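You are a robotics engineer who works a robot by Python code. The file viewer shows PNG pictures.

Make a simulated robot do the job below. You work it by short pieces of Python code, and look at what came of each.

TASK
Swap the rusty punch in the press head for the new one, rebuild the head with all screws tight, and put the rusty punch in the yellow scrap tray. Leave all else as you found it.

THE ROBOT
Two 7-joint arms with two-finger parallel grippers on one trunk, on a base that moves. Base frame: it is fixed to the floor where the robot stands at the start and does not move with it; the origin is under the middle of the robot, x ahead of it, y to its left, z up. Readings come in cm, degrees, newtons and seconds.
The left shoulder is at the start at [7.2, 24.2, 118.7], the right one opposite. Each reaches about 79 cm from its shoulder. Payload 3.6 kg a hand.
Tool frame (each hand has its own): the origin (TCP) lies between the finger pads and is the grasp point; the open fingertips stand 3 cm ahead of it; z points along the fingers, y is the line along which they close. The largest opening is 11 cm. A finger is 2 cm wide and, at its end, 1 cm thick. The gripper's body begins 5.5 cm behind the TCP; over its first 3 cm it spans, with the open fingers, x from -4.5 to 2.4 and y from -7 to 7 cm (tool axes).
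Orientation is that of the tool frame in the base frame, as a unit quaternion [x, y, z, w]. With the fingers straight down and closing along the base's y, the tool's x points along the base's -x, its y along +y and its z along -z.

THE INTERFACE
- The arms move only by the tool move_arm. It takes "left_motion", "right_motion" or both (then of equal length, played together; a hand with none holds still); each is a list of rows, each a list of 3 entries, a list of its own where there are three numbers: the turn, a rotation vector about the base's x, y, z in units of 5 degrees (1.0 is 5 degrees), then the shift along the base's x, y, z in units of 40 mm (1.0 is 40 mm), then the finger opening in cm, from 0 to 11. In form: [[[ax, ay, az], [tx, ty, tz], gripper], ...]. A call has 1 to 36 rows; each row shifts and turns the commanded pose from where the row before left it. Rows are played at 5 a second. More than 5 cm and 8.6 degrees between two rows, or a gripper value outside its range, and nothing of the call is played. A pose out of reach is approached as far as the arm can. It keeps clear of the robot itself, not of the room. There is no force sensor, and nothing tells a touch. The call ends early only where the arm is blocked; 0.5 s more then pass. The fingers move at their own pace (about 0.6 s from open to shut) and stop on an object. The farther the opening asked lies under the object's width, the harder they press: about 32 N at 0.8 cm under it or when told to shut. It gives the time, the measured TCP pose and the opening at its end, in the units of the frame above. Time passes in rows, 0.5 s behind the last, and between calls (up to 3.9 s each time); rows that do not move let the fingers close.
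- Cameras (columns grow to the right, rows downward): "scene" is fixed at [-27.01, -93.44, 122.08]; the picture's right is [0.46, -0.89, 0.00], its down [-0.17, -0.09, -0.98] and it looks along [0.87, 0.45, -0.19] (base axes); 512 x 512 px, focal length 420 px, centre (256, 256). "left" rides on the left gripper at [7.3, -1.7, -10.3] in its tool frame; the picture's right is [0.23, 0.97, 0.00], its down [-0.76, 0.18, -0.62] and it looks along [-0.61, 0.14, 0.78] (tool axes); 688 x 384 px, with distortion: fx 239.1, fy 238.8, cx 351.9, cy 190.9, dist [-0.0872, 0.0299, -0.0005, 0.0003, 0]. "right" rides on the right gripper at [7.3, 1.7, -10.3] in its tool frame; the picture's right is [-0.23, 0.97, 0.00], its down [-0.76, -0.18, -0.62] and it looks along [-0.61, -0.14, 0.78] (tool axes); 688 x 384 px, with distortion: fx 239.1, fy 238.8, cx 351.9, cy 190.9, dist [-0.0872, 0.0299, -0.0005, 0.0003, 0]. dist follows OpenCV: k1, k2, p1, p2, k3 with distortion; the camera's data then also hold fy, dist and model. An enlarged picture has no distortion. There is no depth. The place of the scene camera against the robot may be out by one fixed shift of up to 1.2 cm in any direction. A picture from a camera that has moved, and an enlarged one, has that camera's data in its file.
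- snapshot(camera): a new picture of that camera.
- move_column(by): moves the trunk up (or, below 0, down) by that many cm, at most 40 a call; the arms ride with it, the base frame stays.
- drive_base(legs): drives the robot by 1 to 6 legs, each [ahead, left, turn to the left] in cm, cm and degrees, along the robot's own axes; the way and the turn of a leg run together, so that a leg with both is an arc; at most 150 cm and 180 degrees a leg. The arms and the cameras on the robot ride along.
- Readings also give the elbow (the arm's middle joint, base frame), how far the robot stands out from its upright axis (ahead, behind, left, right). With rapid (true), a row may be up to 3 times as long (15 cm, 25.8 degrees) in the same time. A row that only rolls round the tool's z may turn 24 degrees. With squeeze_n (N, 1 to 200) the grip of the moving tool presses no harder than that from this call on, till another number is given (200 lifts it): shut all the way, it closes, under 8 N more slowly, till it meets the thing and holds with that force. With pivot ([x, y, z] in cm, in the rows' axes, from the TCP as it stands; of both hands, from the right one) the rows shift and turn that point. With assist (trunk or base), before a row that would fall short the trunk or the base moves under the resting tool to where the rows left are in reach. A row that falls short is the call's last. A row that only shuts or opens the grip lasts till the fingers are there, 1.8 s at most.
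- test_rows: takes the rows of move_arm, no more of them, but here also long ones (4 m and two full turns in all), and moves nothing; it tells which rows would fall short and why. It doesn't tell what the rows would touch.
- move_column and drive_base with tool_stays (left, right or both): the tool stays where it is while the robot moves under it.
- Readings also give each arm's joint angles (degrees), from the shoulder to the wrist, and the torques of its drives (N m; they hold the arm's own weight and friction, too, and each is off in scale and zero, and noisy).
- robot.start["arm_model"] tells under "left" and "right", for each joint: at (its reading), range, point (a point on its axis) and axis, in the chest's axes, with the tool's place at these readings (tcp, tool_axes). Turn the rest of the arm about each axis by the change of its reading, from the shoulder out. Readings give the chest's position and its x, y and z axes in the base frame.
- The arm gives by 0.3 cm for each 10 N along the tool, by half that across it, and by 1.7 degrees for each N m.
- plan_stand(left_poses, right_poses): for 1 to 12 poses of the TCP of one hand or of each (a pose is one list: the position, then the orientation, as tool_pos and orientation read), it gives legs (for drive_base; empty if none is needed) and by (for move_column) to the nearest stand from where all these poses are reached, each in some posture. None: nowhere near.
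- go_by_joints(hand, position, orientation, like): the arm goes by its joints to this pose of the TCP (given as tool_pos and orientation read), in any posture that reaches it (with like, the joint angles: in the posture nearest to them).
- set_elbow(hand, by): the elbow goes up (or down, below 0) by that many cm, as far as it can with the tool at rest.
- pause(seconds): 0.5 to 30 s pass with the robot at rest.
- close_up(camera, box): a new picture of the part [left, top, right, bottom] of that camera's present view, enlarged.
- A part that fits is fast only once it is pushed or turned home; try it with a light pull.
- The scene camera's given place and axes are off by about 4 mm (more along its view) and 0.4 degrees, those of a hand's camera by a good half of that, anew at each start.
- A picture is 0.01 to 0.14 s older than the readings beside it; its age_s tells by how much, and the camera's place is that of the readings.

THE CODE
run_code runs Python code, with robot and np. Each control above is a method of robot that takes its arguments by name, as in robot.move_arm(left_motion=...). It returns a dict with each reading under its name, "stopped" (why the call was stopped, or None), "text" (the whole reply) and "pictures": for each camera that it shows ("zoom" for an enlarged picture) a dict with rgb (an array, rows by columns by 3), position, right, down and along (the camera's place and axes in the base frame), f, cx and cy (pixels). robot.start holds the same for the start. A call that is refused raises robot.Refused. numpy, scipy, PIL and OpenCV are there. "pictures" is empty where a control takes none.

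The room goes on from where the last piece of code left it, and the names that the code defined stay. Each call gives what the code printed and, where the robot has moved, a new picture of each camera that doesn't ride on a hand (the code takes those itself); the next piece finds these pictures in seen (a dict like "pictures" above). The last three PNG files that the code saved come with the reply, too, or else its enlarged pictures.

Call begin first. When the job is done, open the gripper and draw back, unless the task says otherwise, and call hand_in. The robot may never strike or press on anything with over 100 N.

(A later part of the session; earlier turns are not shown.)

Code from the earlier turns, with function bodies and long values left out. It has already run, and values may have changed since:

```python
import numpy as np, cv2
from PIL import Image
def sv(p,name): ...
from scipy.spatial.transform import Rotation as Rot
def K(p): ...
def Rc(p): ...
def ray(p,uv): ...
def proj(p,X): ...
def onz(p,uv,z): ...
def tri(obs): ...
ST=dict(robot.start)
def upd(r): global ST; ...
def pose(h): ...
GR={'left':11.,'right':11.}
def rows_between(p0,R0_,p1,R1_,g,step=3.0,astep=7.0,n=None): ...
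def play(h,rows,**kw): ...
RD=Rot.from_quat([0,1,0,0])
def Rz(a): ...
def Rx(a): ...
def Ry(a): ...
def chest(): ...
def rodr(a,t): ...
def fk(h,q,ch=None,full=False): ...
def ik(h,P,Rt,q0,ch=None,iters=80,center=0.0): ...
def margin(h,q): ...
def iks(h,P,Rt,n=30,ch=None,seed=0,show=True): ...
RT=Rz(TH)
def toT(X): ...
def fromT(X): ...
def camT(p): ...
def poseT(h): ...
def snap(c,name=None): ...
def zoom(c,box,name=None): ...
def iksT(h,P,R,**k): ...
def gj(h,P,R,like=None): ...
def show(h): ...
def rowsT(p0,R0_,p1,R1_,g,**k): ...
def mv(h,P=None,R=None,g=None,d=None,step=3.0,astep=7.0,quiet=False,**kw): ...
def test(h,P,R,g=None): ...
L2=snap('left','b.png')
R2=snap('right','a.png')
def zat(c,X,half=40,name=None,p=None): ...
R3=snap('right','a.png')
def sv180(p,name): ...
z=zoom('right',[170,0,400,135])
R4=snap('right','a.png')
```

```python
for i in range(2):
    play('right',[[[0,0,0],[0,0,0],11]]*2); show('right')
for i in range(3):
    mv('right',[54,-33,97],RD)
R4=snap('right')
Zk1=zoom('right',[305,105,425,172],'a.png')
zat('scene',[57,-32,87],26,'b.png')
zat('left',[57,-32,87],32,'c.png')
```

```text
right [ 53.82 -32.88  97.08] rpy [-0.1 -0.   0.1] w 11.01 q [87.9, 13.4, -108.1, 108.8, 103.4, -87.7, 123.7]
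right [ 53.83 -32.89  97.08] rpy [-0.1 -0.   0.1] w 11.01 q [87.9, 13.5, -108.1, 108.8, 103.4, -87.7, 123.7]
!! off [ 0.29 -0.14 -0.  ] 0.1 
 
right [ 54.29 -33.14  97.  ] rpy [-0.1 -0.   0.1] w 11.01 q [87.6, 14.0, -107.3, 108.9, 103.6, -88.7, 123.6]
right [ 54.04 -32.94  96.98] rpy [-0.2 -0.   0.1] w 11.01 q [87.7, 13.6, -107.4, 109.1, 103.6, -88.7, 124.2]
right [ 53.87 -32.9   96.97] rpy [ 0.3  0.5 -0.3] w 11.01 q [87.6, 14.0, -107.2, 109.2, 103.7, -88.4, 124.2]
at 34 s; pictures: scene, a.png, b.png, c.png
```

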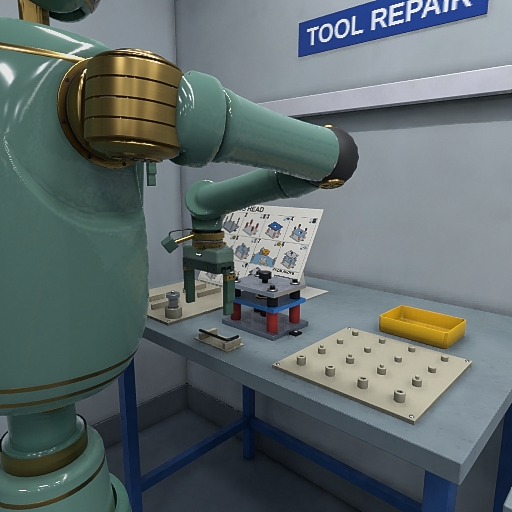

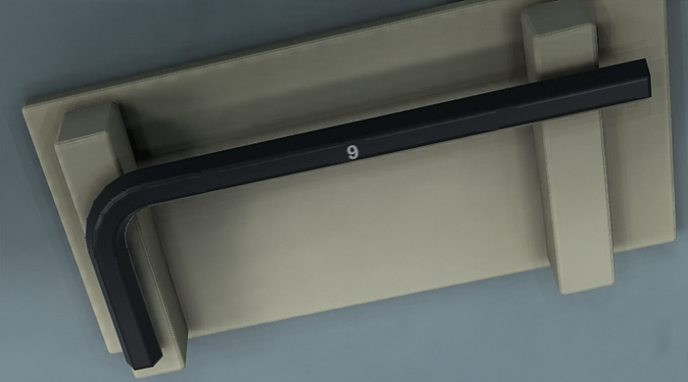

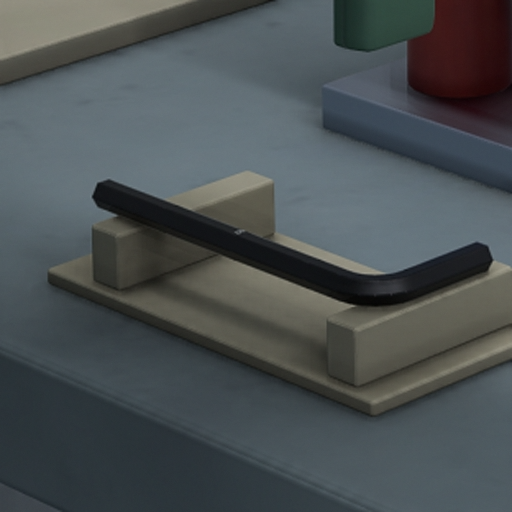

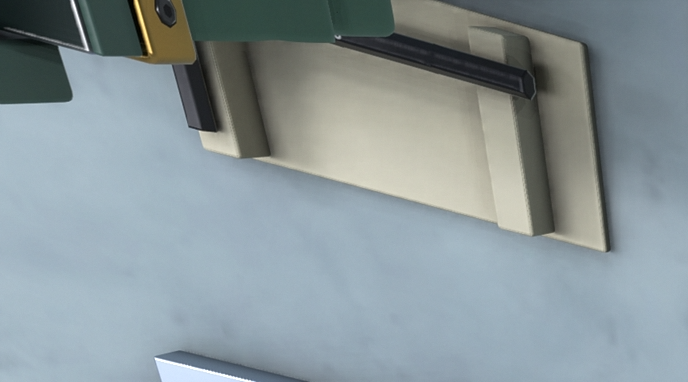

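```python
SC0={}
SC0['FR']=tri([(R2,(376,129)),(R3,(207,57)),(L2,(106,96))])
SC0['FL']=tri([(R2,(468,111)),(R3,(333,19)),(L2,(188,114))])
SC0['BR']=tri([(R2,(384,180)),(R3,(255,121)),(L2,(125,144))])
SC0['BL']=tri([(R3,(354,97)),(L2,(195,158))])
print(SC0)
mv('right',[54,-33,107],RD)
mv('right',[72,-33,107],RD)
V=snap('right','a.png')
ims=[zat('right',SC0[k][0],32,None,V)['rgb'] for k in SC0]
Image.fromarray(np.vstack([np.hstack(ims[:2]),np.hstack(ims[2:])])).save('b.png')
```

```text
{'FR': (array([ 68.75, -38.19,  96.1 ]), array([0.25, 0.27, 0.45])), 'FL': (array([ 68.94, -25.94,  96.01]), array([0.33, 0.21, 0.49])), 'BR': (array([ 77.4 , -38.41,  95.91]), array([0.13, 0.27, 0.31])), 'BL': (array([ 77.67, -26.11,  95.9 ]), array([0.22, 0.22]))}
right [ 53.99 -32.9  107.28] rpy [-0.2 -0.5  0.1] w 11.01 q [101.9, 14.8, -102.2, 114.1, 120.1, -93.1, 126.2]
right [ 71.91 -33.04 106.84] rpy [0.2 0.1 0.1] w 11.01 q [94.7, 6.9, -96.3, 68.3, 124.5, -101.7, 92.7]
at 38 s; pictures: scene, a.png, b.png
```

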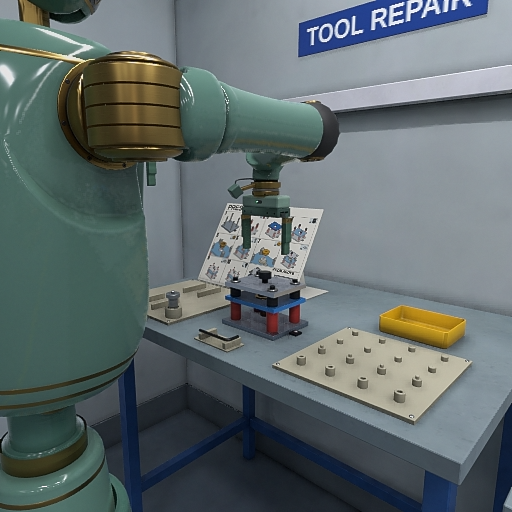

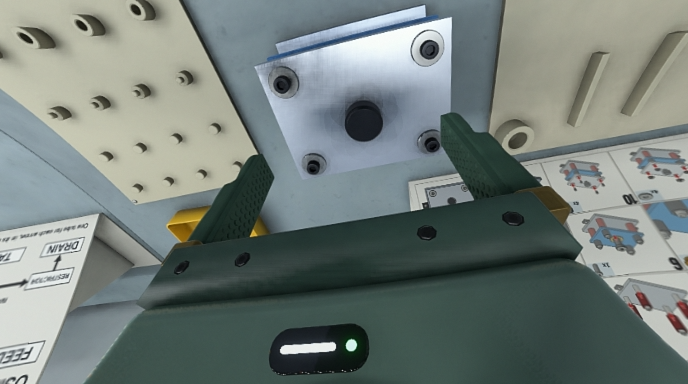

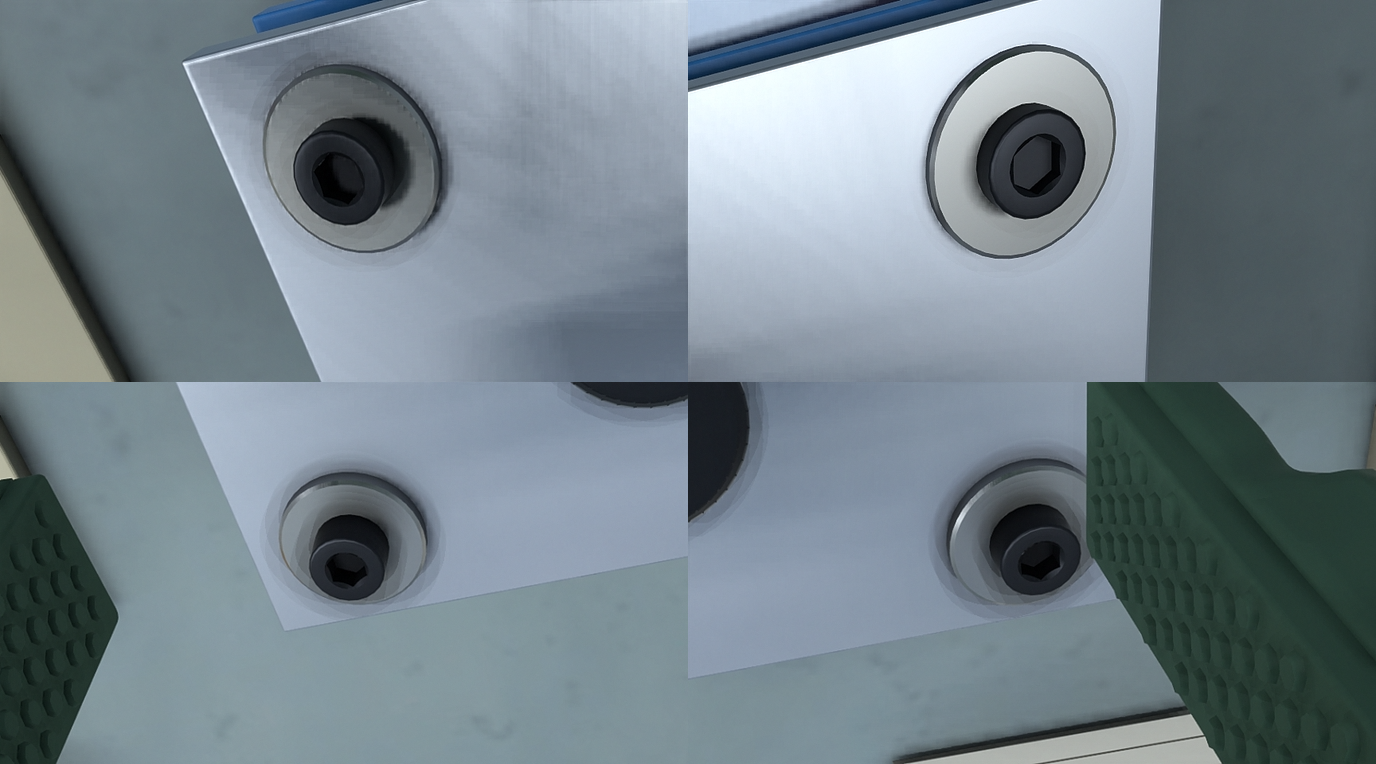

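```python
VIEWS={'right':[],'left':[]}
def grab(h):
    V=snap(h); out={'pose':poseT(h),'full':V,'z':{}}
    for k in SC0:
        uv=proj(V,SC0[k][0])
        if 25<uv[0]<663 and 18<uv[1]<215:
            out['z'][k]=zat(h,SC0[k][0],32,None,V)
    VIEWS[h].append(out); return out
grab('right')
C=np.array([73.,-32.2,96.])
plan=[(0,0,0,108,-2.5),(45,0,0,107,0),(90,0,0,107,0),(130,0,0,107,0),(170,0,0,108,0),(90,15,0,107,0),(30,-20,0,106,0),(-30,0,0,107,0),(-60,0,0,107,0),(0,-25,0,106,0),(0,15,0,112,0),(0,0,0,116,0)]
for yaw,ty,tx,z,off in plan:
    R=Rz(yaw)*Ry(ty)*Rx(tx)*RD
    zdir=R.apply([0,0,1]); xdir=R.apply([1,0,0])
    P=C-zdir*(z-96)/abs(zdir[2])-xdir*off
    p0,R0_=poseT('right')
    t=robot.test_rows(right_motion=rowsT(p0,R0_,P,R,11))['text']
    if 'every row' not in t: print('skip',yaw,ty,t[:120]); continue
    mv('right',P,R); o=grab('right'); print(list(o['z']))
```

```text
right [ 70.6  -32.28 108.02] rpy [0.1 0.  0.2] w 11.01 q [96.4, 7.2, -96.6, 72.2, 125.9, -102.2, 96.5]
['FR', 'FL', 'BR', 'BL']
right [ 73.13 -32.19 106.8 ] rpy [-0.2  0.2 44.7] w 11.01 q [90.1, 4.1, -88.3, 62.9, 120.5, -108.8, 49.1]
['FR', 'FL', 'BR', 'BL']
right [ 72.95 -32.3  107.04] rpy [-0.1 -0.3 89.9] w 11.01 q [86.3, 4.4, -81.1, 63.9, 117.3, -114.6, 6.7]
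['FR', 'FL', 'BR', 'BL']
right [ 73.02 -32.16 107.15] rpy [1.000e-01 1.000e-01 1.301e+02] w 11.01 q [83.1, 3.3, -75.4, 63.4, 114.8, -120.1, -31.5]
['FR', 'FL', 'BL']
right [ 72.98 -32.37 107.93] rpy [-1.000e-01 -1.000e-01  1.701e+02] w 11.01 q [81.0, 2.7, -69.7, 63.8, 113.8, -126.1, -68.7]
['FR', 'FL', 'BR', 'BL']
right [ 73.04 -29.21 107.05] rpy [ 0.2 15.1 89.9] w 11.01 q [89.5, -13.0, -87.9, 41.7, 120.5, -126.2, 8.8]
['FR', 'FL', 'BR', 'BL']
right [ 69.78 -33.96 105.89] rpy [ -0.1 -20.1  30.1] w 11.01 q [85.0, 20.8, -87.1, 96.7, 94.0, -91.8, 74.7]
['FR', 'FL', 'BR', 'BL']
right [ 73.03 -32.11 107.14] rpy [ -0.1   0.1 -30.1] w 11.01 q [93.4, 4.0, -93.8, 63.0, 123.8, -104.3, 122.1]
['FR', 'BR', 'BL']
right [ 73.13 -32.33 106.95] rpy [  0.1   0.1 -60.1] w 11.01 q [95.9, 4.2, -98.6, 63.5, 126.1, -99.9, 149.8]
['FR', 'BR', 'BL']
right [ 68.14 -32.03 106.02] rpy [ -0.  -25.2   0.1] w 11.01 q [94.8, 12.9, -100.5, 99.3, 91.9, -94.8, 119.8]
['FR', 'FL', 'BR', 'BL']
skip 0 15 right hand would fall short: row 6 (row 6: the arm is stretched; short by 1.4 cm and 5.0 degrees; no clear posture reach
right [ 73.07 -32.28 116.07] rpy [-0.   0.3  0.3] w 11.01 q [103.0, 3.7, -92.3, 61.4, 136.3, -113.7, 95.0]
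['FR', 'FL', 'BR', 'BL']
at 58 s; pictures: scene, 148_zoom.png, 149_zoom.png, 150_zoom.png
```

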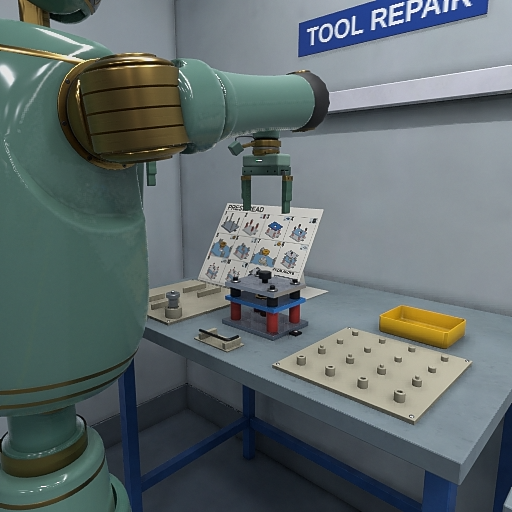

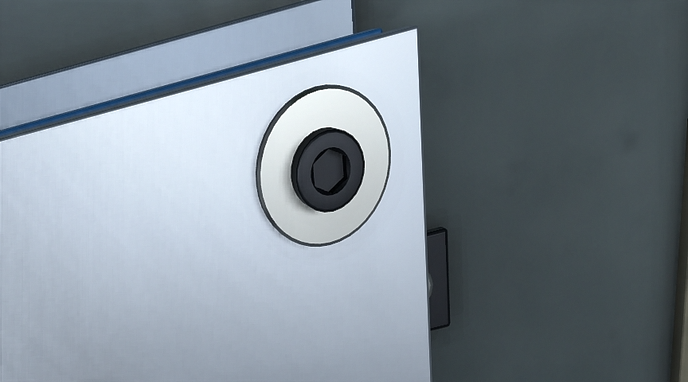

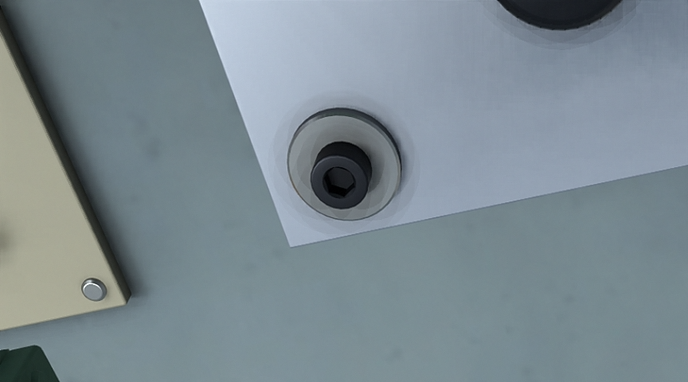

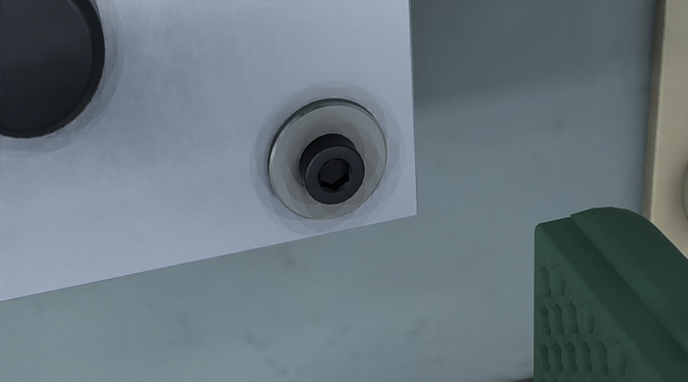

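```python
from scipy.optimize import least_squares
from scipy import ndimage as ndi
TT=np.linspace(0,2*np.pi,72,endpoint=False)
def circ(c,r,z=None,R=None):
    P=np.c_[r*np.cos(TT),r*np.sin(TT),np.zeros(72)]
    if R is not None: P=R.apply(P)
    c=np.array(c,float)
    if z is not None: c=np.r_[c[:2],z]
    return P+c
def headpts(c,r=0.65,hh=0.8,ch=0.05):
    return np.vstack([circ(c,r-ch,c[2]),circ(c,r,c[2]-ch),circ(c,r,c[2]-hh)])
def pj(p,X):
    c=(np.asarray(X,float).reshape(-1,3)-p['position'])@(p['_R'] if '_R' in p else Rc(p))
    return c[:,:2]/c[:,2:]*p['f']+[p['cx'],p['cy']]
def corr(p,x):
    q=dict(p); R=Rc(p); q['position']=p['position']+R@np.array(x[:3]); R2=R@Rot.from_rotvec(x[3:6],degrees=True).as_matrix()
    q['right'],q['down'],q['along']=R2.T; q['_R']=R2; return q
def gray(p): return ndi.gaussian_filter(p['rgb'].astype(float).mean(2),0.8)
def sil_edges(g,uv,search,pol=1,n=72,minmag=3,log=True):
    hull=cv2.convexHull(uv.astype(np.float32)).reshape(-1,2).astype(float)
    hull=np.vstack([hull,hull[:1]]);seg=np.diff(hull,axis=0);L=np.linalg.norm(seg,axis=1);cum=np.r_[0,np.cumsum(L)]
    s=np.linspace(0,cum[-1],n,endpoint=False);i=np.clip(np.searchsorted(cum,s,side='right')-1,0,len(L)-1)
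    P=hull[i]+seg[i]*((s-cum[i])/L[i])[:,None];N=np.c_[seg[i,1],-seg[i,0]]/L[i][:,None]
    if ((P-P.mean(0))*N).sum()<0: N=-N
    return edge_search(g,P,N,search,pol,minmag)
def edge_search(g,P,N,search,pol=1,minmag=3):
    t=np.arange(-search-1,search+1.01,0.5)
    Q=P[:,None,:]+N[:,None,:]*t[None,:,None]
    v=ndi.map_coordinates(g,[Q[...,1],Q[...,0]],order=1,mode='nearest')
    d=np.gradient(v,0.5,axis=1); d=np.abs(d) if pol==0 else d*pol
    j=d[:,2:-2].argmax(1)+2;ar=np.arange(len(P))
    a,b,c=d[ar,j-1],d[ar,j],d[ar,j+1];off=np.clip(0.5*(a-c)/(a-2*b+c-1e-9),-1,1)
    E=P+N*(t[j]+off*0.5)[:,None]
    ok=(b>minmag)&(E[:,0]>1)&(E[:,1]>1)&(E[:,0]<g.shape[1]-2)&(E[:,1]<g.shape[0]-2)
    return E[ok],N[ok]
def sres(uv,E,N): return (E*N).sum(1)-(N@uv.T).max(1)
def blob_init(p,uv):
    g=gray(p); hull=cv2.convexHull(uv.astype(np.float32)).reshape(-1,2); c=hull.mean(0)
    m=np.zeros(g.shape,np.uint8); cv2.fillConvexPoly(m,hull.round().astype(np.int32),1)
    ring=cv2.dilate(m,np.ones((15,15),np.uint8))-m
    x,y,w,h=cv2.boundingRect(ring); Tm=(ring/ring.sum()-m/m.sum())[y:y+h,x:x+w].astype(np.float32)
    sc=cv2.matchTemplate(np.log(g+10).astype(np.float32),Tm,cv2.TM_CCORR)
    yy,xx=np.mgrid[:sc.shape[0],:sc.shape[1]]; sc[np.hypot(xx-x,yy-y)>60]=-9
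    j=np.unravel_index(sc.argmax(),sc.shape); return np.array([j[1]-x,j[0]-y],float),sc.max()
def tile(ims,cols,name):
    h=max(i.shape[0] for i in ims);w=max(i.shape[1] for i in ims);rows=(len(ims)+cols-1)//cols
    T=np.zeros((rows*h,cols*w,3),np.uint8)
    for k,i in enumerate(ims): T[k//cols*h:k//cols*h+i.shape[0],k%cols*w:k%cols*w+i.shape[1]]=i
    Image.fromarray(T).save(name)
def crop(im,c,s):
    im=cv2.copyMakeBorder(im,s,s,s,s,0);x,y=int(c[0]),int(c[1]);x=min(max(x,0),im.shape[1]-2*s);y=min(max(y,0),im.shape[0]-2*s);return im[y:y+2*s,x:x+2*s]
KS=list(SC0)
def prep(h):
    obs=[]
    for vi,v in enumerate(VIEWS[h]):
        for k,p in v['z'].items():
            g=gray(p); uv=pj(p,headpts(SC0[k][0])); d,s=blob_init(p,uv); uv=uv+d
            E,N=sil_edges(g,uv,7)
            if len(E)<50: continue
            f=least_squares(lambda x:sres((uv-uv.mean(0))*x[2]+uv.mean(0)+x[:2],E,N),[0,0,1],loss='cauchy')
            uv=(uv-uv.mean(0))*f.x[2]+uv.mean(0)+f.x[:2]; E,N=sil_edges(g,uv,3)
            rr=sres(uv,E,N)
            obs.append(dict(h=h,vi=vi,k=k,p=p,E=E,N=N,q=np.median(np.abs(rr)),n=len(E),s=s,c=uv.mean(0)))
    return obs
OBS=prep('right')
ims=[]
for o in OBS:
    im=o['p']['rgb'].copy()
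    for e in o['E']: cv2.circle(im,tuple(e.round().astype(int)),1,(255,0,0),-1)
    c=crop(im,o['c'],75).copy(); cv2.putText(c,'%d%s %.2f'%(o['vi'],o['k'],o['q']),(2,12),0,0.45,(255,255,0)); ims.append(c)
tile(ims,9,'a.png')
```

```text
at 58 s; pictures: a.png
```

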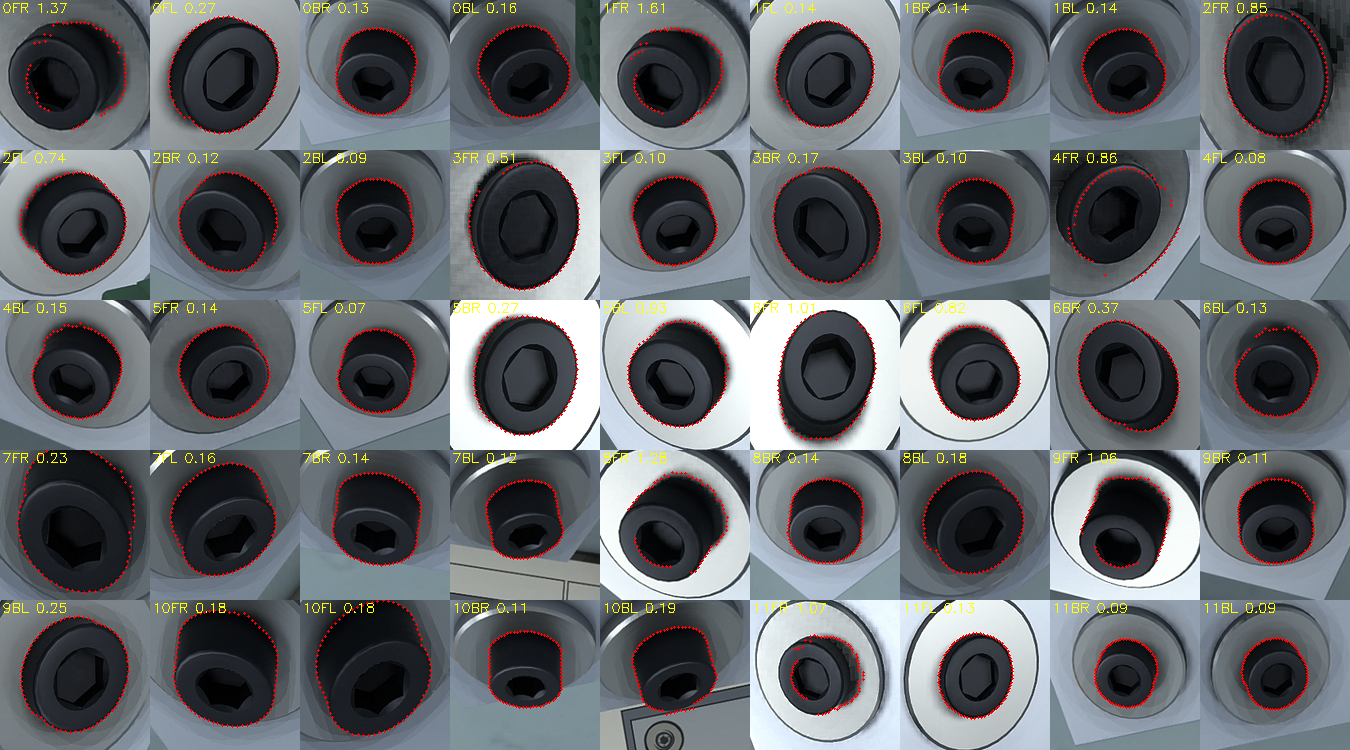

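```python
def bundle(obs,hs,sp=0.02,sr=0.04):
    obs=[o for o in obs if o['q']<0.3]
    keys=sorted({(o['h'],o['vi']) for o in obs}); nv=len(keys); nh=len(hs)
    def unpack(x): return x[:12].reshape(4,3),x[12:14],x[14:14+6*nh].reshape(nh,6),x[14+6*nh:].reshape(nv,6)
    def f(x):
        S,(r,hh),cx,vx=unpack(x);out=[]
        for o in obs:
            p=corr(o['p'],cx[hs.index(o['h'])]+vx[keys.index((o['h'],o['vi']))])
            rr=sres(pj(p,headpts(S[KS.index(o['k'])],r,hh)),o['E'],o['N'])
            out.append(np.sign(rr)*np.sqrt(np.log1p((rr/0.5)**2))*0.25)
        out.append((vx/np.array([sp]*3+[sr]*3)).ravel()); out.append((cx/np.array([.3]*3+[.3]*3)).ravel())
        return np.concatenate(out)
    x0=np.r_[np.array([SC0[k][0] for k in KS]).ravel(),0.65,0.8,np.zeros(6*nh+6*nv)]
    def f0(x):
        S,(r,hh),cx,vx=unpack(np.r_[x,np.zeros(6*nv)])
        return np.concatenate([sres(pj(corr(o['p'],cx[hs.index(o['h'])]),headpts(S[KS.index(o['k'])],r,hh)),o['E'],o['N']) for o in obs])
    s0=least_squares(f0,x0[:14+6*nh],loss='soft_l1'); print('rigid rms px',np.sqrt(np.mean(s0.fun**2)),s0.x.round(3))
    x0[:14+6*nh]=s0.x
    s=least_squares(f,x0,max_nfev=25); S,rh,cx,vx=unpack(s.x)
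    sd=np.sqrt(np.diag(np.linalg.inv(s.jac.T@s.jac)))
    print(S.round(3),rh.round(3),'\n',cx.round(3),'\nsd',sd[:14+6*nh].round(3),'\nview',vx.std(0).round(3))
    return S,rh,cx,vx
S,rh,cx,vx=bundle(OBS,['right'])
```

```text
rigid rms px 4.469723781994469 [ 6.8542e+01 -3.8235e+01  9.7094e+01  6.8674e+01 -2.6045e+01  9.6997e+01
  7.7133e+01 -3.8270e+01  9.6949e+01  7.7299e+01 -2.6026e+01  9.6891e+01
  6.5600e-01  8.2700e-01 -5.4000e-02  3.1300e-01 -2.5000e-01 -2.8000e-01
  4.3700e-01  1.1400e-01]
[[ 68.662 -38.108  97.059]
 [ 68.758 -26.107  97.049]
 [ 77.062 -38.171  97.025]
 [ 77.173 -26.158  97.018]] [0.648 0.797] 
 [[ 0.072  0.267  0.074 -0.192  0.149  0.051]] 
sd [0.027 0.024 0.047 0.024 0.025 0.048 0.025 0.027 0.049 0.026 0.025 0.049
 0.002 0.008 0.038 0.046 0.074 0.063 0.133 0.142] 
view [0.04  0.029 0.02  0.045 0.06  0.029]
at 58 s; pictures: none, as the robot has not moved
```

```python
for i,k in enumerate(KS): SC0[k]=(S[i].copy(),0)
mv('right',[58,-62,114],RD)
mv('left',[66,-15,114],RD)
plan=[(0,0,0,108,-2.5),(-45,0,0,107,0),(-90,0,0,107,0),(-130,0,0,107,0),(-170,0,0,108,0),(-90,10,0,107,0),(-90,-20,0,106,0),(-30,-20,0,106,0),(30,0,0,107,0),(60,0,0,107,0),(0,-25,0,106,0),(0,0,0,116,0)]
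def calviews(h,plan):
  for yaw,ty,tx,z,off in plan:
    R=Rz(yaw)*Ry(ty)*Rx(tx)*RD
    zdir=R.apply([0,0,1]); xdir=R.apply([1,0,0])
    P=C-zdir*(z-96)/abs(zdir[2])-xdir*off
    p0,R0_=poseT(h)
    t=robot.test_rows(**{h+'_motion':rowsT(p0,R0_,P,R,11)})['text']
    if 'every row' not in t: print('skip',yaw,ty,t[:120]); continue
    mv(h,P,R); upd(robot.pause(seconds=0.5)); o=grab(h)
calviews('left',plan)
sv(VIEWS['left'][-1]['full'],'a.png')
```

```text
!! off [-0.19 -0.09  0.25] 0.3 
 
right [ 57.81 -62.09 114.25] rpy [ 0.1 -0.1 -0.3] w 11.01 q [106.2, 67.9, -95.0, 122.2, 134.2, -113.2, 91.8]
left [ 66.07 -15.09 113.92] rpy [-0.   0.1 -0.3] w 11.0 q [108.3, 37.4, -100.9, 101.2, 133.2, -103.6, 94.3]
left [ 70.4  -32.19 107.78] rpy [ 0.1 -0.1  0.2] w 11.0 q [99.0, 5.5, -101.0, 71.6, 127.7, -98.1, 95.1]
left [ 72.99 -32.1  107.04] rpy [ -0.3   0.3 -45.5] w 11.0 q [92.3, 2.8, -91.8, 61.4, 123.4, -106.2, 46.7]
left [ 73.04 -31.99 107.2 ] rpy [  0.3  -0.2 -90.1] w 11.0 q [88.3, 2.8, -84.5, 62.1, 118.5, -111.6, 5.0]
left [ 72.98 -32.34 106.96] rpy [-1.000e-01 -2.000e-01 -1.302e+02] w 11.0 q [84.8, 1.7, -78.4, 60.9, 115.6, -116.8, -33.5]
left [ 73.09 -32.3  108.08] rpy [ 0.000e+00 -1.000e-01 -1.699e+02] w 11.0 q [82.9, 1.0, -72.8, 61.3, 114.5, -123.1, -70.4]
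!! off [-0.23  0.08 -0.2 ] 0.5 
 
left [ 72.77 -34.06 106.8 ] rpy [ -0.1  10.5 -90.1] w 11.0 q [90.0, -8.2, -88.7, 48.8, 121.2, -120.4, 7.6]
left [ 73.14 -28.56 106.15] rpy [  0.1 -20.3 -90.2] w 11.0 q [78.9, 18.1, -74.0, 75.0, 114.2, -96.3, -7.6]
left [ 69.83 -30.32 105.9 ] rpy [  0.2 -20.1 -30. ] w 11.0 q [84.4, 19.5, -86.8, 95.8, 93.4, -92.0, 74.8]
left [ 72.87 -32.36 107.11] rpy [-0.2  0.1 30.3] w 11.0 q [92.6, 2.6, -92.9, 61.6, 123.0, -104.4, 121.9]
left [ 73.   -32.36 107.01] rpy [-0.  -0.1 60.1] w 11.0 q [95.2, 2.4, -97.8, 61.7, 125.7, -100.7, 150.0]
left [ 68.44 -32.21 105.97] rpy [ -0.  -25.    0.1] w 11.0 q [94.0, 11.7, -99.9, 97.7, 91.7, -95.1, 119.4]
left [ 72.88 -32.11 116.09] rpy [-0.4  0.3  0.1] w 11.0 q [102.3, 2.4, -91.3, 60.4, 135.4, -113.8, 95.6]
at 90 s; pictures: scene, a.png
```

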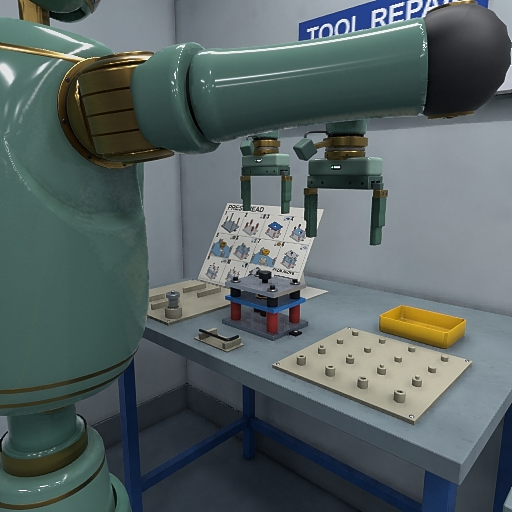

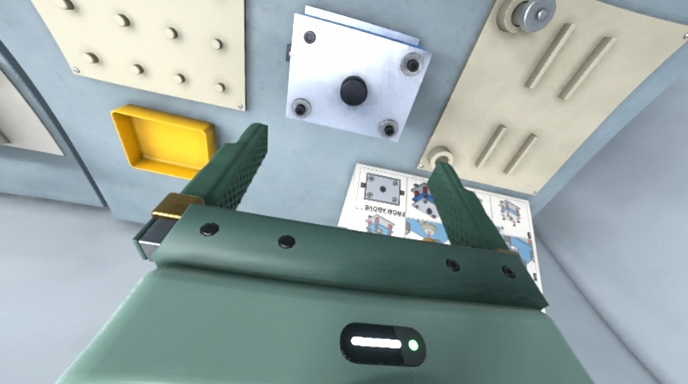

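```python
OBSL=prep('left'); print(len(OBSL),sum(o['q']<0.3 for o in OBSL))
S_,rh_,cx_,vx_=bundle(OBSL,['left'],0.03,0.05)
print(vx_.round(3)); print(vx.round(3))
S,rh,cx,vx=bundle(OBS+OBSL,['right','left'],0.03,0.05)
```

```text
45 25
rigid rms px 2.886699821650372 [ 6.8545e+01 -3.8361e+01  9.7138e+01  6.8778e+01 -2.5793e+01  9.7033e+01
  7.7291e+01 -3.8562e+01  9.7099e+01  7.7496e+01 -2.6025e+01  9.7153e+01
  6.7500e-01  8.4500e-01  4.1000e-02  2.2400e-01 -1.7050e+00 -7.4000e-02
 -5.0100e-01  3.2400e-01]
[[ 68.741 -38.125  96.991]
 [ 68.903 -26.157  97.009]
 [ 77.144 -38.241  96.959]
 [ 77.3   -26.248  96.98 ]] [0.646 0.796] 
 [[-0.124 -0.103 -0.547  0.099 -0.035  0.239]] 
sd [0.029 0.032 0.067 0.035 0.034 0.065 0.031 0.031 0.065 0.03  0.033 0.065
 0.003 0.008 0.055 0.06  0.099 0.08  0.16  0.164] 
view [0.033 0.04  0.018 0.051 0.042 0.016]
[[-0.039  0.058 -0.001 -0.067 -0.027 -0.005]
 [ 0.041  0.029  0.014 -0.042  0.057 -0.018]
 [ 0.003 -0.058 -0.035  0.067  0.017 -0.022]
 [ 0.029 -0.01   0.002  0.013  0.036  0.002]
 [-0.011  0.052  0.    -0.065 -0.014  0.005]
 [ 0.041 -0.002 -0.003  0.002  0.05   0.002]
 [-0.035  0.027  0.007 -0.036 -0.046 -0.001]
 [-0.032 -0.069  0.015  0.074 -0.065  0.031]
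 [-0.048  0.037  0.021 -0.044 -0.055 -0.016]
 [ 0.048 -0.009  0.02   0.007  0.057  0.012]
 [-0.006 -0.009 -0.014  0.013 -0.003 -0.011]
 [ 0.008 -0.046 -0.031  0.081 -0.006  0.028]]
[[-0.084  0.001  0.036 -0.019 -0.13  -0.044]
 [ 0.061  0.058 -0.027 -0.09   0.09   0.051]
 [-0.054  0.009 -0.004 -0.007 -0.086 -0.034]
 [ 0.034  0.018  0.031 -0.051  0.033  0.032]
 [ 0.014 -0.02  -0.007  0.032  0.022  0.016]
 [-0.026 -0.046 -0.006  0.075 -0.024 -0.028]
 [ 0.031 -0.013  0.004  0.021  0.053  0.006]
 [ 0.012  0.044 -0.008 -0.053  0.014  0.011]
 [-0.016 -0.035  0.02   0.052 -0.021 -0.019]
 [-0.02   0.004  0.006 -0.009 -0.033 -0.007]
 [ 0.04  -0.01  -0.033  0.025  0.045  0.038]
 [ 0.008 -0.009 -0.012  0.022  0.039 -0.021]]
rigid rms px 4.563221602229689 [ 6.8573e+01 -3.8325e+01  9.7045e+01  6.8691e+01 -2.5953e+01  9.7047e+01
  7.7235e+01 -3.8406e+01  9.7011e+01  7.7369e+01 -2.6014e+01  9.7024e+01
  6.6600e-01  8.3400e-01 -6.1000e-02  4.3900e-01 -5.2900e-01 -3.2300e-01
  3.3900e-01  3.4400e-01 -2.0700e-01  1.7400e-01 -1.3820e+00  1.8200e-01
  2.0000e-01  8.9000e-02]
[[ 68.721 -38.129  97.01 ]
 [ 68.828 -26.124  97.009]
 [ 77.123 -38.203  96.998]
 [ 77.238 -26.19   96.996]] [0.648 0.797] 
 [[ 0.081  0.262  0.116 -0.216  0.041  0.063]
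 [-0.15  -0.1   -0.625  0.08   0.101  0.044]] 
sd [0.02  0.021 0.044 0.02  0.022 0.044 0.02  0.022 0.045 0.021 0.022 0.046
 0.002 0.005 0.032 0.042 0.066 0.058 0.104 0.102 0.04  0.044 0.068 0.064
 0.112 0.104] 
view [0.045 0.047 0.033 0.058 0.049 0.029]
at 90 s; pictures: none, as the robot has not moved
```

```python
CAL={'right':cx[0].copy(),'left':cx[1].copy(),'scene':np.zeros(6)}
for h in ['right','left']:
    a=[(v['pose'][1].inv().apply(v['full']['position']-v['pose'][0])) for v in VIEWS[h]]; print(np.mean(a,0).round(3),np.std(a,0).round(3))
mv('left',[62,-10,114],RD)
p0,R0_=poseT('right')
def rel(h,d,n=1,rv=(0,0,0),g=None,hold=0,**kw):
    g=GR[h] if g is None else g
    return play(h,[[(fromT(rv)/n/5).tolist(),(fromT(d)/n/4).tolist(),float(g)]]*n+[[[0,0,0],[0,0,0],float(g)]]*hold,**kw)
for i in range(6):
    rel('right',[3,0,-2]); a=poseT('right')[0]-p0-[3,0,-2]
    rel('right',[-3,0,2]); b=poseT('right')[0]-p0; print(a.round(2),b.round(2))
for i in range(10):
    rel('right',[0.05,0,0]); p,R=poseT('right'); print((p-p0).round(2),(R*R0_.inv()).as_rotvec(degrees=True).round(2))
for i in range(4):
    upd(robot.pause(seconds=1)); p,R=poseT('right'); print('pause',(p-p0).round(2),(R*R0_.inv()).as_rotvec(degrees=True).round(2),ST['right_joint torques'])
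```

```text
[  7.334   1.739 -10.332] [0.103 0.076 0.077]
[  7.278  -1.709 -10.297] [0.103 0.064 0.087]
left [ 62.16  -9.94 113.98] rpy [ 0.3  0.2 -0.3] w 11.0 q [102.9, 49.8, -92.9, 112.7, 133.2, -111.8, 98.8]
[0.05 0.23 0.13] [-0.06  0.22 -0.04]
[-0.21  0.04  0.08] [-0.02  0.21 -0.05]
[ 0.18 -0.05 -0.02] [ 0.05 -0.08 -0.07]
[-0.14  0.14  0.08] [0.   0.   0.14]
[-0.03  0.01  0.1 ] [ 0.13  0.15 -0.08]
[0.13 0.09 0.02] [0.23 0.08 0.1 ]
[0.27 0.07 0.07] [ 0.14 -0.21  0.13]
[0.29 0.19 0.09] [ 0.03 -0.23  0.11]
[ 0.23  0.06 -0.04] [ 0.14 -0.21  0.11]
[ 0.23  0.05 -0.04] [ 0.14 -0.21  0.11]
[ 0.51  0.12 -0.08] [ 0.14 -0.21  0.  ]
[ 0.47  0.06 -0.04] [ 0.14 -0.21  0.11]
[ 0.47  0.06 -0.03] [ 0.14 -0.21  0.11]
[0.48 0.2  0.01] [ 0.14 -0.21  0.  ]
[0.46 0.21 0.01] [ 0.14 -0.21  0.11]
[0.52 0.2  0.06] [ 0.14 -0.21  0.11]
pause [ 0.53  0.13 -0.01] [ 0.14 -0.21  0.11] [8.98, -2.18, 8.07, -0.95, 0.05, -0.1, 0.0]
pause [ 0.53  0.13 -0.01] [ 0.14 -0.21  0.11] [9.12, -2.02, 8.03, -1.3, 0.01, -0.11, -0.03]
pause [ 0.53  0.13 -0.01] [ 0.14 -0.21  0.11] [9.18, -2.27, 7.87, -1.11, 0.01, -0.1, 0.0]
pause [ 0.53  0.13 -0.01] [ 0.14 -0.21  0.11] [9.18, -2.15, 7.91, -1.09, 0.0, -0.11, -0.02]
at 111 s; pictures: scene
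```

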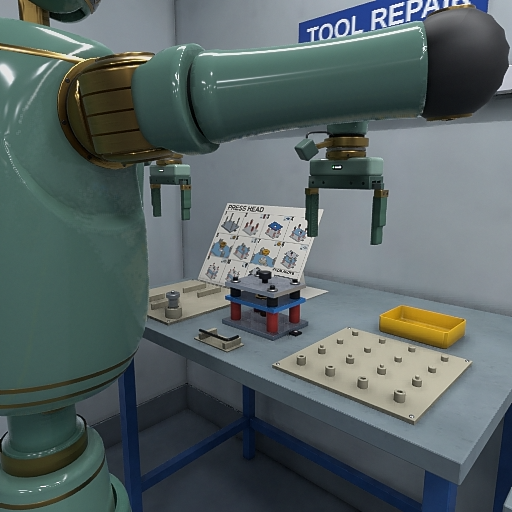

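```python
CMD={}
LOG={'left':[],'right':[]}
def dev(h):
    p,R=poseT(h); return p-CMD[h][0],(R*CMD[h][1].inv()).as_rotvec(degrees=True)
def show(h):
    p,R=CMD[h]; e,er=dev(h)
    print(h,'cmd',p.round(2),'rpy',(R*RD.inv()).as_euler('xyz',degrees=True).round(1),'dev',e.round(2),er.round(1),'w',ST[h+'_width'],'q',np.round(ST[h+'_joint angles']).astype(int).tolist())
def gj(h,P,R,like=None):
    like=ST[h+'_joint angles'] if like is None else like
    r=upd(robot.go_by_joints(hand=h,position=fromT(P).tolist(),orientation=(RT*R).as_quat().tolist(),like=[float(x) for x in like]))
    CMD[h]=(np.array(P,float),R); show(h); return r
class Halt(Exception): pass
def path(h,wps,chk=True,**kw):
    """wps: list of (P,R,g) one per row, absolute commanded poses"""
    r=None
    for i in range(0,len(wps),36):
        p0,R0_=CMD[h]; rows=[]
        for P,R,g in wps[i:i+36]:
            rows+=rowsT(p0,R0_,P,R,g,n=1); p0,R0_=np.array(P,float),R
        r=upd(robot.move_arm(**{h+'_motion':rows},**kw)); CMD[h]=(p0,R0_); GR[h]=rows[-1][2]
        head=r['text'].split('clock')[0].strip()
        if head: print('TEXT:',head)
        e,er=dev(h); LOG[h].append((e,er))
        if r.get('stopped') or (chk and (np.linalg.norm(e)>0.8 or np.linalg.norm(er)>3)):
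            show(h); print(r['text']); raise Halt(h)
    return r
def line(p0,R0_,P,R,g,step=3.0,astep=7.0,n=None):
    rv=(R*R0_.inv()).as_rotvec(); d=np.array(P,float)-p0
    if n is None: n=max(1,int(np.ceil(np.linalg.norm(d)/step-1e-9)),int(np.ceil(np.degrees(np.linalg.norm(rv))/astep-1e-9)))
    return [(p0+d*(i+1)/n,Rot.from_rotvec(rv*(i+1)/n)*R0_,g) for i in range(n)]
def wrows(h,wps):
    p0,R0_=CMD[h]; rows=[]
    for P,R,g in wps: rows+=rowsT(p0,R0_,P,R,g,n=1); p0,R0_=np.array(P,float),R
    return rows
def reach(h,wps,say=True):
    if len(wps)>36: wps=[wps[i] for i in np.unique(np.linspace(0,len(wps)-1,36).round().astype(int))]
    t=robot.test_rows(**{h+'_motion':wrows(h,wps)})['text']
    ok='every row' in t
    if not ok and say: print(t)
    return ok
def mv(h,P=None,R=None,g=None,d=None,step=3.0,astep=7.0,n=None,hold=0,quiet=False,tst=True,**kw):
    p0,R0_=CMD[h]
    P=p0 if P is None else np.array(P,float)
    if d is not None: P=P+np.array(d,float)
    R=R0_ if R is None else R; g=GR[h] if g is None else g
    w=line(p0,R0_,P,R,g,step,astep,n)
    if tst and (np.linalg.norm(P-p0)>0.5 or (R*R0_.inv()).magnitude()>0.03) and not reach(h,w): raise Halt('reach')
    r=path(h,w+[w[-1]]*hold,**kw)
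    if not quiet: show(h)
    return r
gj('left',[62,-8,114],RD); gj('right',[62,-55,112],RD)
VIEWS={'right':[],'left':[]}
def calviews(h,plan):
  for yaw,ty,tx,z,off in plan:
    R=Rz(yaw)*Ry(ty)*Rx(tx)*RD
    zdir=R.apply([0,0,1]); xdir=R.apply([1,0,0])
    P=C-zdir*(z-96)/abs(zdir[2])-xdir*off
    try: mv(h,P,R,hold=2)
    except Halt as ex:
        if str(ex)=='reach': continue
        raise
    o=grab(h); o['cmd']=CMD[h]
planR=[(0,0,0,106,-2.5),(45,0,0,104,0),(90,0,0,104,0),(130,0,0,107,0),(170,0,0,105,0),(90,10,0,107,0),(90,-20,0,105,0),(30,-20,0,105,0),(-30,0,0,104,0),(-60,0,0,107,0),(0,-25,0,104,0),(0,0,0,116,0)]
calviews('right',planR)
mv('right',[60,-58,114],RD)
calviews('left',[(-a,b,c,d,e) for a,b,c,d,e in planR])
mv('left',[62,-8,114],RD)
for h in LOG: print(h,np.mean([l[0] for l in LOG[h]],0).round(3),np.std([l[0] for l in LOG[h]],0).round(3),np.mean([l[1] for l in LOG[h]],0).round(2),np.std([l[1] for l in LOG[h]],0).round(2))
sv(VIEWS['left'][2]['full'],'a.png')
```

```text
left cmd [ 62.  -8. 114.] rpy [0. 0. 0.] dev [ 0.06 -0.07  0.01] [ 0.2  0.1 -0.3] w 11.0 q [103, 53, -93, 113, 133, -112, 96]
right cmd [ 62. -55. 112.] rpy [0. 0. 0.] dev [-0.02  0.04  0.01] [ 0.  -0.2 -0.3] w 11.01 q [99, 52, -91, 114, 130, -111, 98]
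right cmd [ 70.5 -32.2 106. ] rpy [0. 0. 0.] dev [0.02 0.28 0.1 ] [ 0.  -0.2 -0.1] w 11.01 q [90, 7, -91, 72, 120, -105, 98]
right cmd [ 73.  -32.2 104. ] rpy [ 0.  0. 45.] dev [-0.03  0.16 -0.13] [ 0.   0.2 -0.2] w 11.01 q [84, 4, -84, 62, 114, -109, 48]
right cmd [ 73.  -32.2 104. ] rpy [ 0.  0. 90.] dev [-0.1   0.12 -0.12] [-0.1 -0.2 -0.1] w 11.01 q [81, 3, -79, 62, 111, -114, 5]
right cmd [ 73.  -32.2 107. ] rpy [  0.   0. 130.] dev [-0.08  0.11 -0.16] [ 0.1 -0.1  0.4] w 11.01 q [81, 3, -73, 64, 113, -121, -31]
right cmd [ 73.  -32.2 105. ] rpy [  0.   0. 170.] dev [ 0.01  0.08 -0.09] [ 0.3 -0.1 -0. ] w 11.01 q [77, 2, -68, 62, 108, -123, -72]
right cmd [ 73.   -30.26 107.  ] rpy [-0. 10. 90.] dev [0.03 0.   0.11] [ 0.3 -0.  -0.1] w 11.01 q [87, -7, -83, 51, 117, -124, 10]
right cmd [ 73.   -35.48 105.  ] rpy [  0. -20.  90.] dev [ 0.08  0.03 -0.02] [-0.3  0.   0.3] w 11.01 q [73, 17, -67, 76, 110, -102, -6]
right cmd [ 70.16 -33.84 105.  ] rpy [  0. -20.  30.] dev [ 0.1   0.05 -0.01] [ 0.2 -0.1 -0.1] w 11.01 q [76, 20, -78, 95, 90, -99, 73]
right cmd [ 73.  -32.2 104. ] rpy [  0.   0. -30.] dev [0.06 0.21 0.02] [-0.2  0.   0.1] w 11.01 q [84, 3, -84, 61, 114, -110, 123]
right cmd [ 73.  -32.2 107. ] rpy [  0.   0. -60.] dev [-0.07  0.16  0.03] [-0.3  0.2 -0.2] w 11.01 q [90, 4, -88, 63, 120, -109, 154]
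right cmd [ 69.27 -32.2  104.  ] rpy [ -0. -25.   0.] dev [0.06 0.15 0.17] [0.  0.2 0.2] w 11.01 q [83, 13, -90, 96, 86, -103, 116]
right cmd [ 73.  -32.2 116. ] rpy [0. 0. 0.] dev [-0.1   0.08 -0.  ] [ 0.3  0.  -0.1] w 11.01 q [98, 4, -83, 62, 131, -121, 101]
right cmd [ 60. -58. 114.] rpy [0. 0. 0.] dev [-0.2   0.23  0.12] [ 0.2 -0.1 -0.1] w 11.01 q [94, 59, -82, 119, 135, -120, 102]
left cmd [ 70.5 -32.2 106. ] rpy [0. 0. 0.] dev [-0.06  0.26 -0.03] [-0.   0.2  0.1] w 11.0 q [92, 6, -94, 71, 122, -103, 97]
left cmd [ 73.  -32.2 104. ] rpy [  0.   0. -45.] dev [ 0.09  0.04 -0.11] [0.1 0.2 0.1] w 11.0 q [85, 2, -87, 60, 115, -107, 47]
left cmd [ 73.  -32.2 104. ] rpy [  0.   0. -90.] dev [ 0.02 -0.03 -0.06] [ 0.2 -0.1  0. ] w 11.0 q [82, 2, -81, 60, 112, -112, 3]
left cmd [ 73.  -32.2 107. ] rpy [   0.    0. -130.] dev [-0.02  0.02 -0.02] [ 0.   0.  -0.2] w 11.0 q [83, 2, -75, 61, 114, -120, -33]
left cmd [ 73.  -32.2 105. ] rpy [   0.    0. -170.] dev [ 0.1   0.11 -0.02] [-0.2  0.2 -0.2] w 11.0 q [78, 0, -70, 60, 108, -121, -74]
left cmd [ 73.   -34.14 107.  ] rpy [  0.  10. -90.] dev [0.05 0.11 0.08] [-0.1 -0.3 -0.1] w 11.0 q [88, -8, -84, 48, 117, -123, 8]
left cmd [ 73.   -28.92 105.  ] rpy [ -0. -20. -90.] dev [0.15 0.09 0.07] [-0.1 -0.   0.2] w 11.0 q [74, 17, -68, 75, 110, -100, -7]
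left cmd [ 70.16 -30.56 105.  ] rpy [  0. -20. -30.] dev [ 0.22 -0.08  0.01] [-0.  -0.   0.3] w 11.0 q [79, 18, -81, 94, 91, -96, 74]
left cmd [ 73.  -32.2 104. ] rpy [ 0.  0. 30.] dev [ 0.16  0.07 -0.01] [ 0.  -0.1  0.2] w 11.0 q [86, 2, -87, 60, 115, -107, 122]
left cmd [ 73.  -32.2 107. ] rpy [ 0.  0. 60.] dev [ 0.14 -0.13  0.17] [ 0.2 -0.   0.1] w 11.0 q [91, 2, -90, 60, 122, -107, 152]
left cmd [ 69.27 -32.2  104.  ] rpy [  0. -25.  -0.] dev [ 0.18 -0.04 -0.05] [-0.   0.1  0.1] w 11.0 q [86, 12, -94, 94, 87, -100, 116]
left cmd [ 73.  -32.2 116. ] rpy [0. 0. 0.] dev [ 0.17 -0.1  -0.04] [-0.   0.1 -0.1] w 11.0 q [99, 2, -86, 60, 132, -119, 98]
left cmd [ 62.  -8. 114.] rpy [0. 0. 0.] dev [ 0.14 -0.    0.16] [ 0.   0.  -0.1] w 11.0 q [97, 53, -85, 113, 134, -118, 100]
left [0.103 0.026 0.012] [0.08  0.102 0.081] [-0.    0.02  0.02] [0.09 0.14 0.16]
right [-0.017  0.126  0.002] [0.084 0.078 0.101] [ 0.05 -0.02 -0.01] [0.22 0.14 0.19]
at 168 s; pictures: scene, a.png
```

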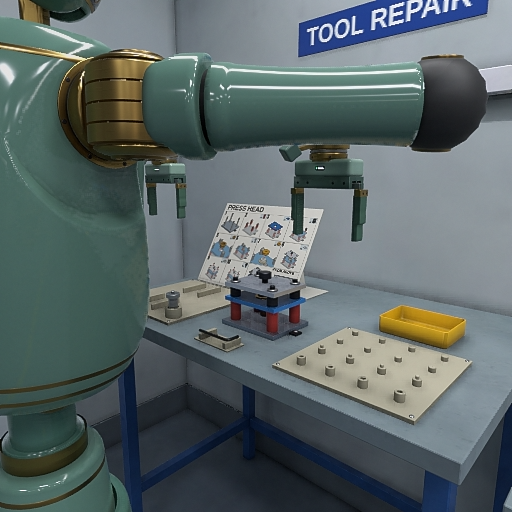

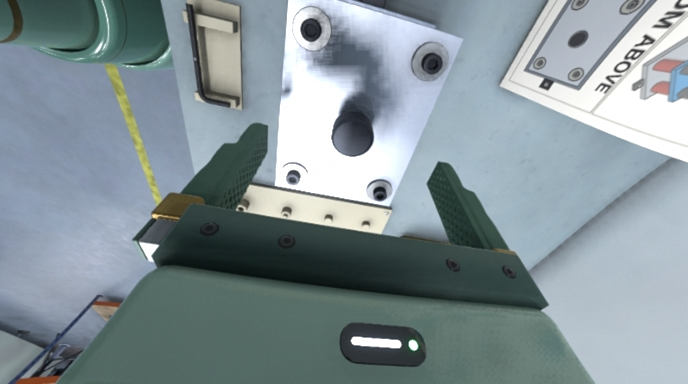

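```python
def mount(h):
    ps=[];Rs=[]
    for v in VIEWS[h]:
        p,R=v['cmd']; ps.append(R.inv().apply(v['full']['position']-p)); Rs.append(R.inv()*Rot.from_matrix(Rc(v['full'])))
    print(h,np.mean(ps,0).round(3),np.std(ps,0).round(3)); Rm=Rot.concatenate(Rs).mean(); print(Rm.as_matrix().T.round(4),np.std([(r*Rm.inv()).as_rotvec(degrees=True) for r in Rs],0).round(3))
    return Rm
MNT={'right':(np.array([7.3,1.7,-10.3]),mount('right')),'left':(np.array([7.3,-1.7,-10.3]),mount('left'))}
for h in MNT: print(h,'camera dev',np.mean([v['full']['position']-v['cmd'][0]-v['cmd'][1].apply(MNT[h][0]) for v in VIEWS[h]],0).round(3),np.std([v['full']['position']-v['cmd'][0]-v['cmd'][1].apply(MNT[h][0]) for v in VIEWS[h]],0).round(3))
def withpose(p,P,R,m):
    q=dict(p); q['position']=P+R.apply(m[0]); M=(R*m[1]).as_matrix(); q['right'],q['down'],q['along']=M.T; q['_R']=M; return q
O2=prep('right')+prep('left'); O2=[o for o in O2 if o['q']<0.3]; print(len(O2))
BI={h:np.mean([l[0] for l in LOG[h]],0) for h in LOG}
O3=[]
for o in O2:
    o=dict(o); P,R=VIEWS[o['h']][o['vi']]['cmd']; o['p']=withpose(o['p'],P+BI[o['h']],R,MNT[o['h']]); O3.append(o)
print('with readings'); a=bundle(O2,['right','left'],0.03,0.05)
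print('with cmd'); b=bundle(O3,['right','left'],0.03,0.05)
```

```text
right [  7.312   1.814 -10.338] [0.166 0.143 0.072]
[[-0.2274  0.9738  0.001 ]
 [-0.7618 -0.1773 -0.623 ]
 [-0.6065 -0.1425  0.7822]] [0.166 0.14  0.162]
left [  7.27   -1.698 -10.272] [0.118 0.13  0.077]
[[ 0.2277  0.9737 -0.0012]
 [-0.7616  0.1773 -0.6233]
 [-0.6067  0.1428  0.782 ]] [0.116 0.136 0.177]
right camera dev [-0.092  0.164  0.04 ] [0.097 0.125 0.075]
left camera dev [ 0.134  0.008 -0.022] [0.061 0.114 0.058]
53
with readings
rigid rms px 4.050998994777566 [ 6.8741e+01 -3.8117e+01  9.6826e+01  6.8844e+01 -2.6075e+01  9.6961e+01
  7.7104e+01 -3.8205e+01  9.6943e+01  7.7284e+01 -2.6205e+01  9.6919e+01
  6.4500e-01  8.0700e-01  1.7500e-01 -5.4000e-02  1.2400e-01 -8.4600e-01
 -2.7000e-01  1.9200e-01 -2.8900e-01 -1.9000e-01 -5.4400e-01 -9.0000e-03
  3.2900e-01  3.8300e-01]
[[ 68.754 -38.095  96.971]
 [ 68.852 -26.138  96.962]
 [ 77.126 -38.166  96.957]
 [ 77.22  -26.208  96.957]] [0.645 0.794] 
 [[ 0.09   0.157  0.26  -0.262  0.026  0.04 ]
 [-0.114 -0.151 -0.518  0.069  0.024 -0.017]] 
sd [0.019 0.02  0.044 0.019 0.019 0.043 0.019 0.02  0.044 0.019 0.02  0.043
 0.002 0.005 0.035 0.041 0.056 0.062 0.109 0.101 0.035 0.042 0.058 0.064
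 0.104 0.104] 
view [0.04  0.04  0.03  0.044 0.046 0.027]
with cmd
rigid rms px 4.507467775664933 [ 69.006 -38.271  96.949  68.62  -26.344  96.873  77.347 -37.997  96.93
  76.992 -26.098  96.901   0.643   0.791  -0.252   0.312   0.356   0.306
   1.668  -1.592  -0.287  -0.134  -0.409   0.24    0.958  -1.942]
[[ 68.846 -38.154  96.881]
 [ 68.832 -26.206  96.982]
 [ 77.177 -38.151  96.949]
 [ 77.188 -26.218  96.953]] [0.643 0.795] 
 [[ 0.035  0.153  0.208 -0.217  0.382 -0.136]
 [-0.165 -0.271 -0.447 -0.122  0.147 -0.351]] 
sd [0.02  0.021 0.043 0.019 0.02  0.043 0.02  0.02  0.043 0.019 0.02  0.042
 0.002 0.005 0.037 0.043 0.056 0.07  0.113 0.105 0.038 0.044 0.057 0.072
 0.11  0.106] 
view [0.052 0.042 0.027 0.05  0.065 0.033]
at 168 s; pictures: none, as the robot has not moved
```

```python
CAL['right']=(cx[0]+a[2][0])/2; CAL['left']=(cx[1]+a[2][1])/2; SCR={k:(S[i]+a[0][i])/2 for i,k in enumerate(KS)}
print(CAL,SCR)
for h,sg in (('right',-1),('left',1)):
    rt=np.array([0.2276*sg,0.9738,0]); dn=np.array([-0.7617,0.178*sg,-0.623]); al=np.cross(rt,dn)
    MNT[h]=(MNT[h][0],Rot.from_matrix(Rc(dict(right=rt,down=dn,along=al))))
def snap(c,name=None):
    p=robot.snapshot(camera=c)['pictures'][c]
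    if name: sv(p,name)
    return corr(camT(p),CAL[c])
def zoom(c,box,name=None):
    p=robot.close_up(camera=c,box=[float(b) for b in box])['pictures']['zoom']
    if name: sv(p,name)
    return corr(camT(p),CAL[c])
def intool(p,h):
    return corr(withpose(p,np.zeros(3),Rot.identity(),MNT[h]),CAL[h])
def camtool(p,h):
    """tool pose implied by the (corrected) camera reading"""
    t=intool(p,h); R=Rot.from_matrix(p['_R']@t['_R'].T); return p['position']-R.apply(t['position']),R
def draw(im,p,X,col=(255,0,0),closed=False,dots=False):
    uv=(proj(p,X) if p.get('dist') is not None else pj(p,X)).reshape(-1,2)
    uv=np.clip(uv,-5000,5000)
    if dots:
        for e in uv: cv2.circle(im,tuple((e*16).round().astype(int)),24,col,-1,cv2.LINE_AA,4)
    else: cv2.polylines(im,[(uv*16).round().astype(np.int32)],closed,col,1,cv2.LINE_AA,4)
    return im
ims=[]
for g in (1.3,4):
  for h in ('right','left'):
    mv(h,g=g,hold=3,quiet=True); w=ST[h+'_width']; print(w)
    V=intool(snap(h),h); z=intool(zat(h,[0,0,2],45,None,V),h); im=z['rgb'].copy()
    for s_ in (1,-1): draw(im,z,[[1,s_*w/2,0],[1,s_*w/2,3],[-1,s_*w/2,3],[-1,s_*w/2,0]],closed=True)
    ims.append(im)
tile(ims,2,'a.png')
```

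```text
{'right': array([ 0.08562609,  0.2095341 ,  0.18758406, -0.23863846,  0.03348973,
        0.05140612]), 'left': array([-0.13238248, -0.12542309, -0.57113785,  0.0745733 ,  0.06255932,
        0.01351683]), 'scene': array([0., 0., 0., 0., 0., 0.])} {'FR': array([ 68.73793781, -38.11195846,  96.99038525]), 'FL': array([ 68.84017145, -26.13089957,  96.98535237]), 'BR': array([ 77.12413399, -38.18428315,  96.97719556]), 'BL': array([ 77.22896114, -26.19904133,  96.97633435])}
1.32
1.25
4.01
4.06
at 174 s; pictures: scene, a.png
```

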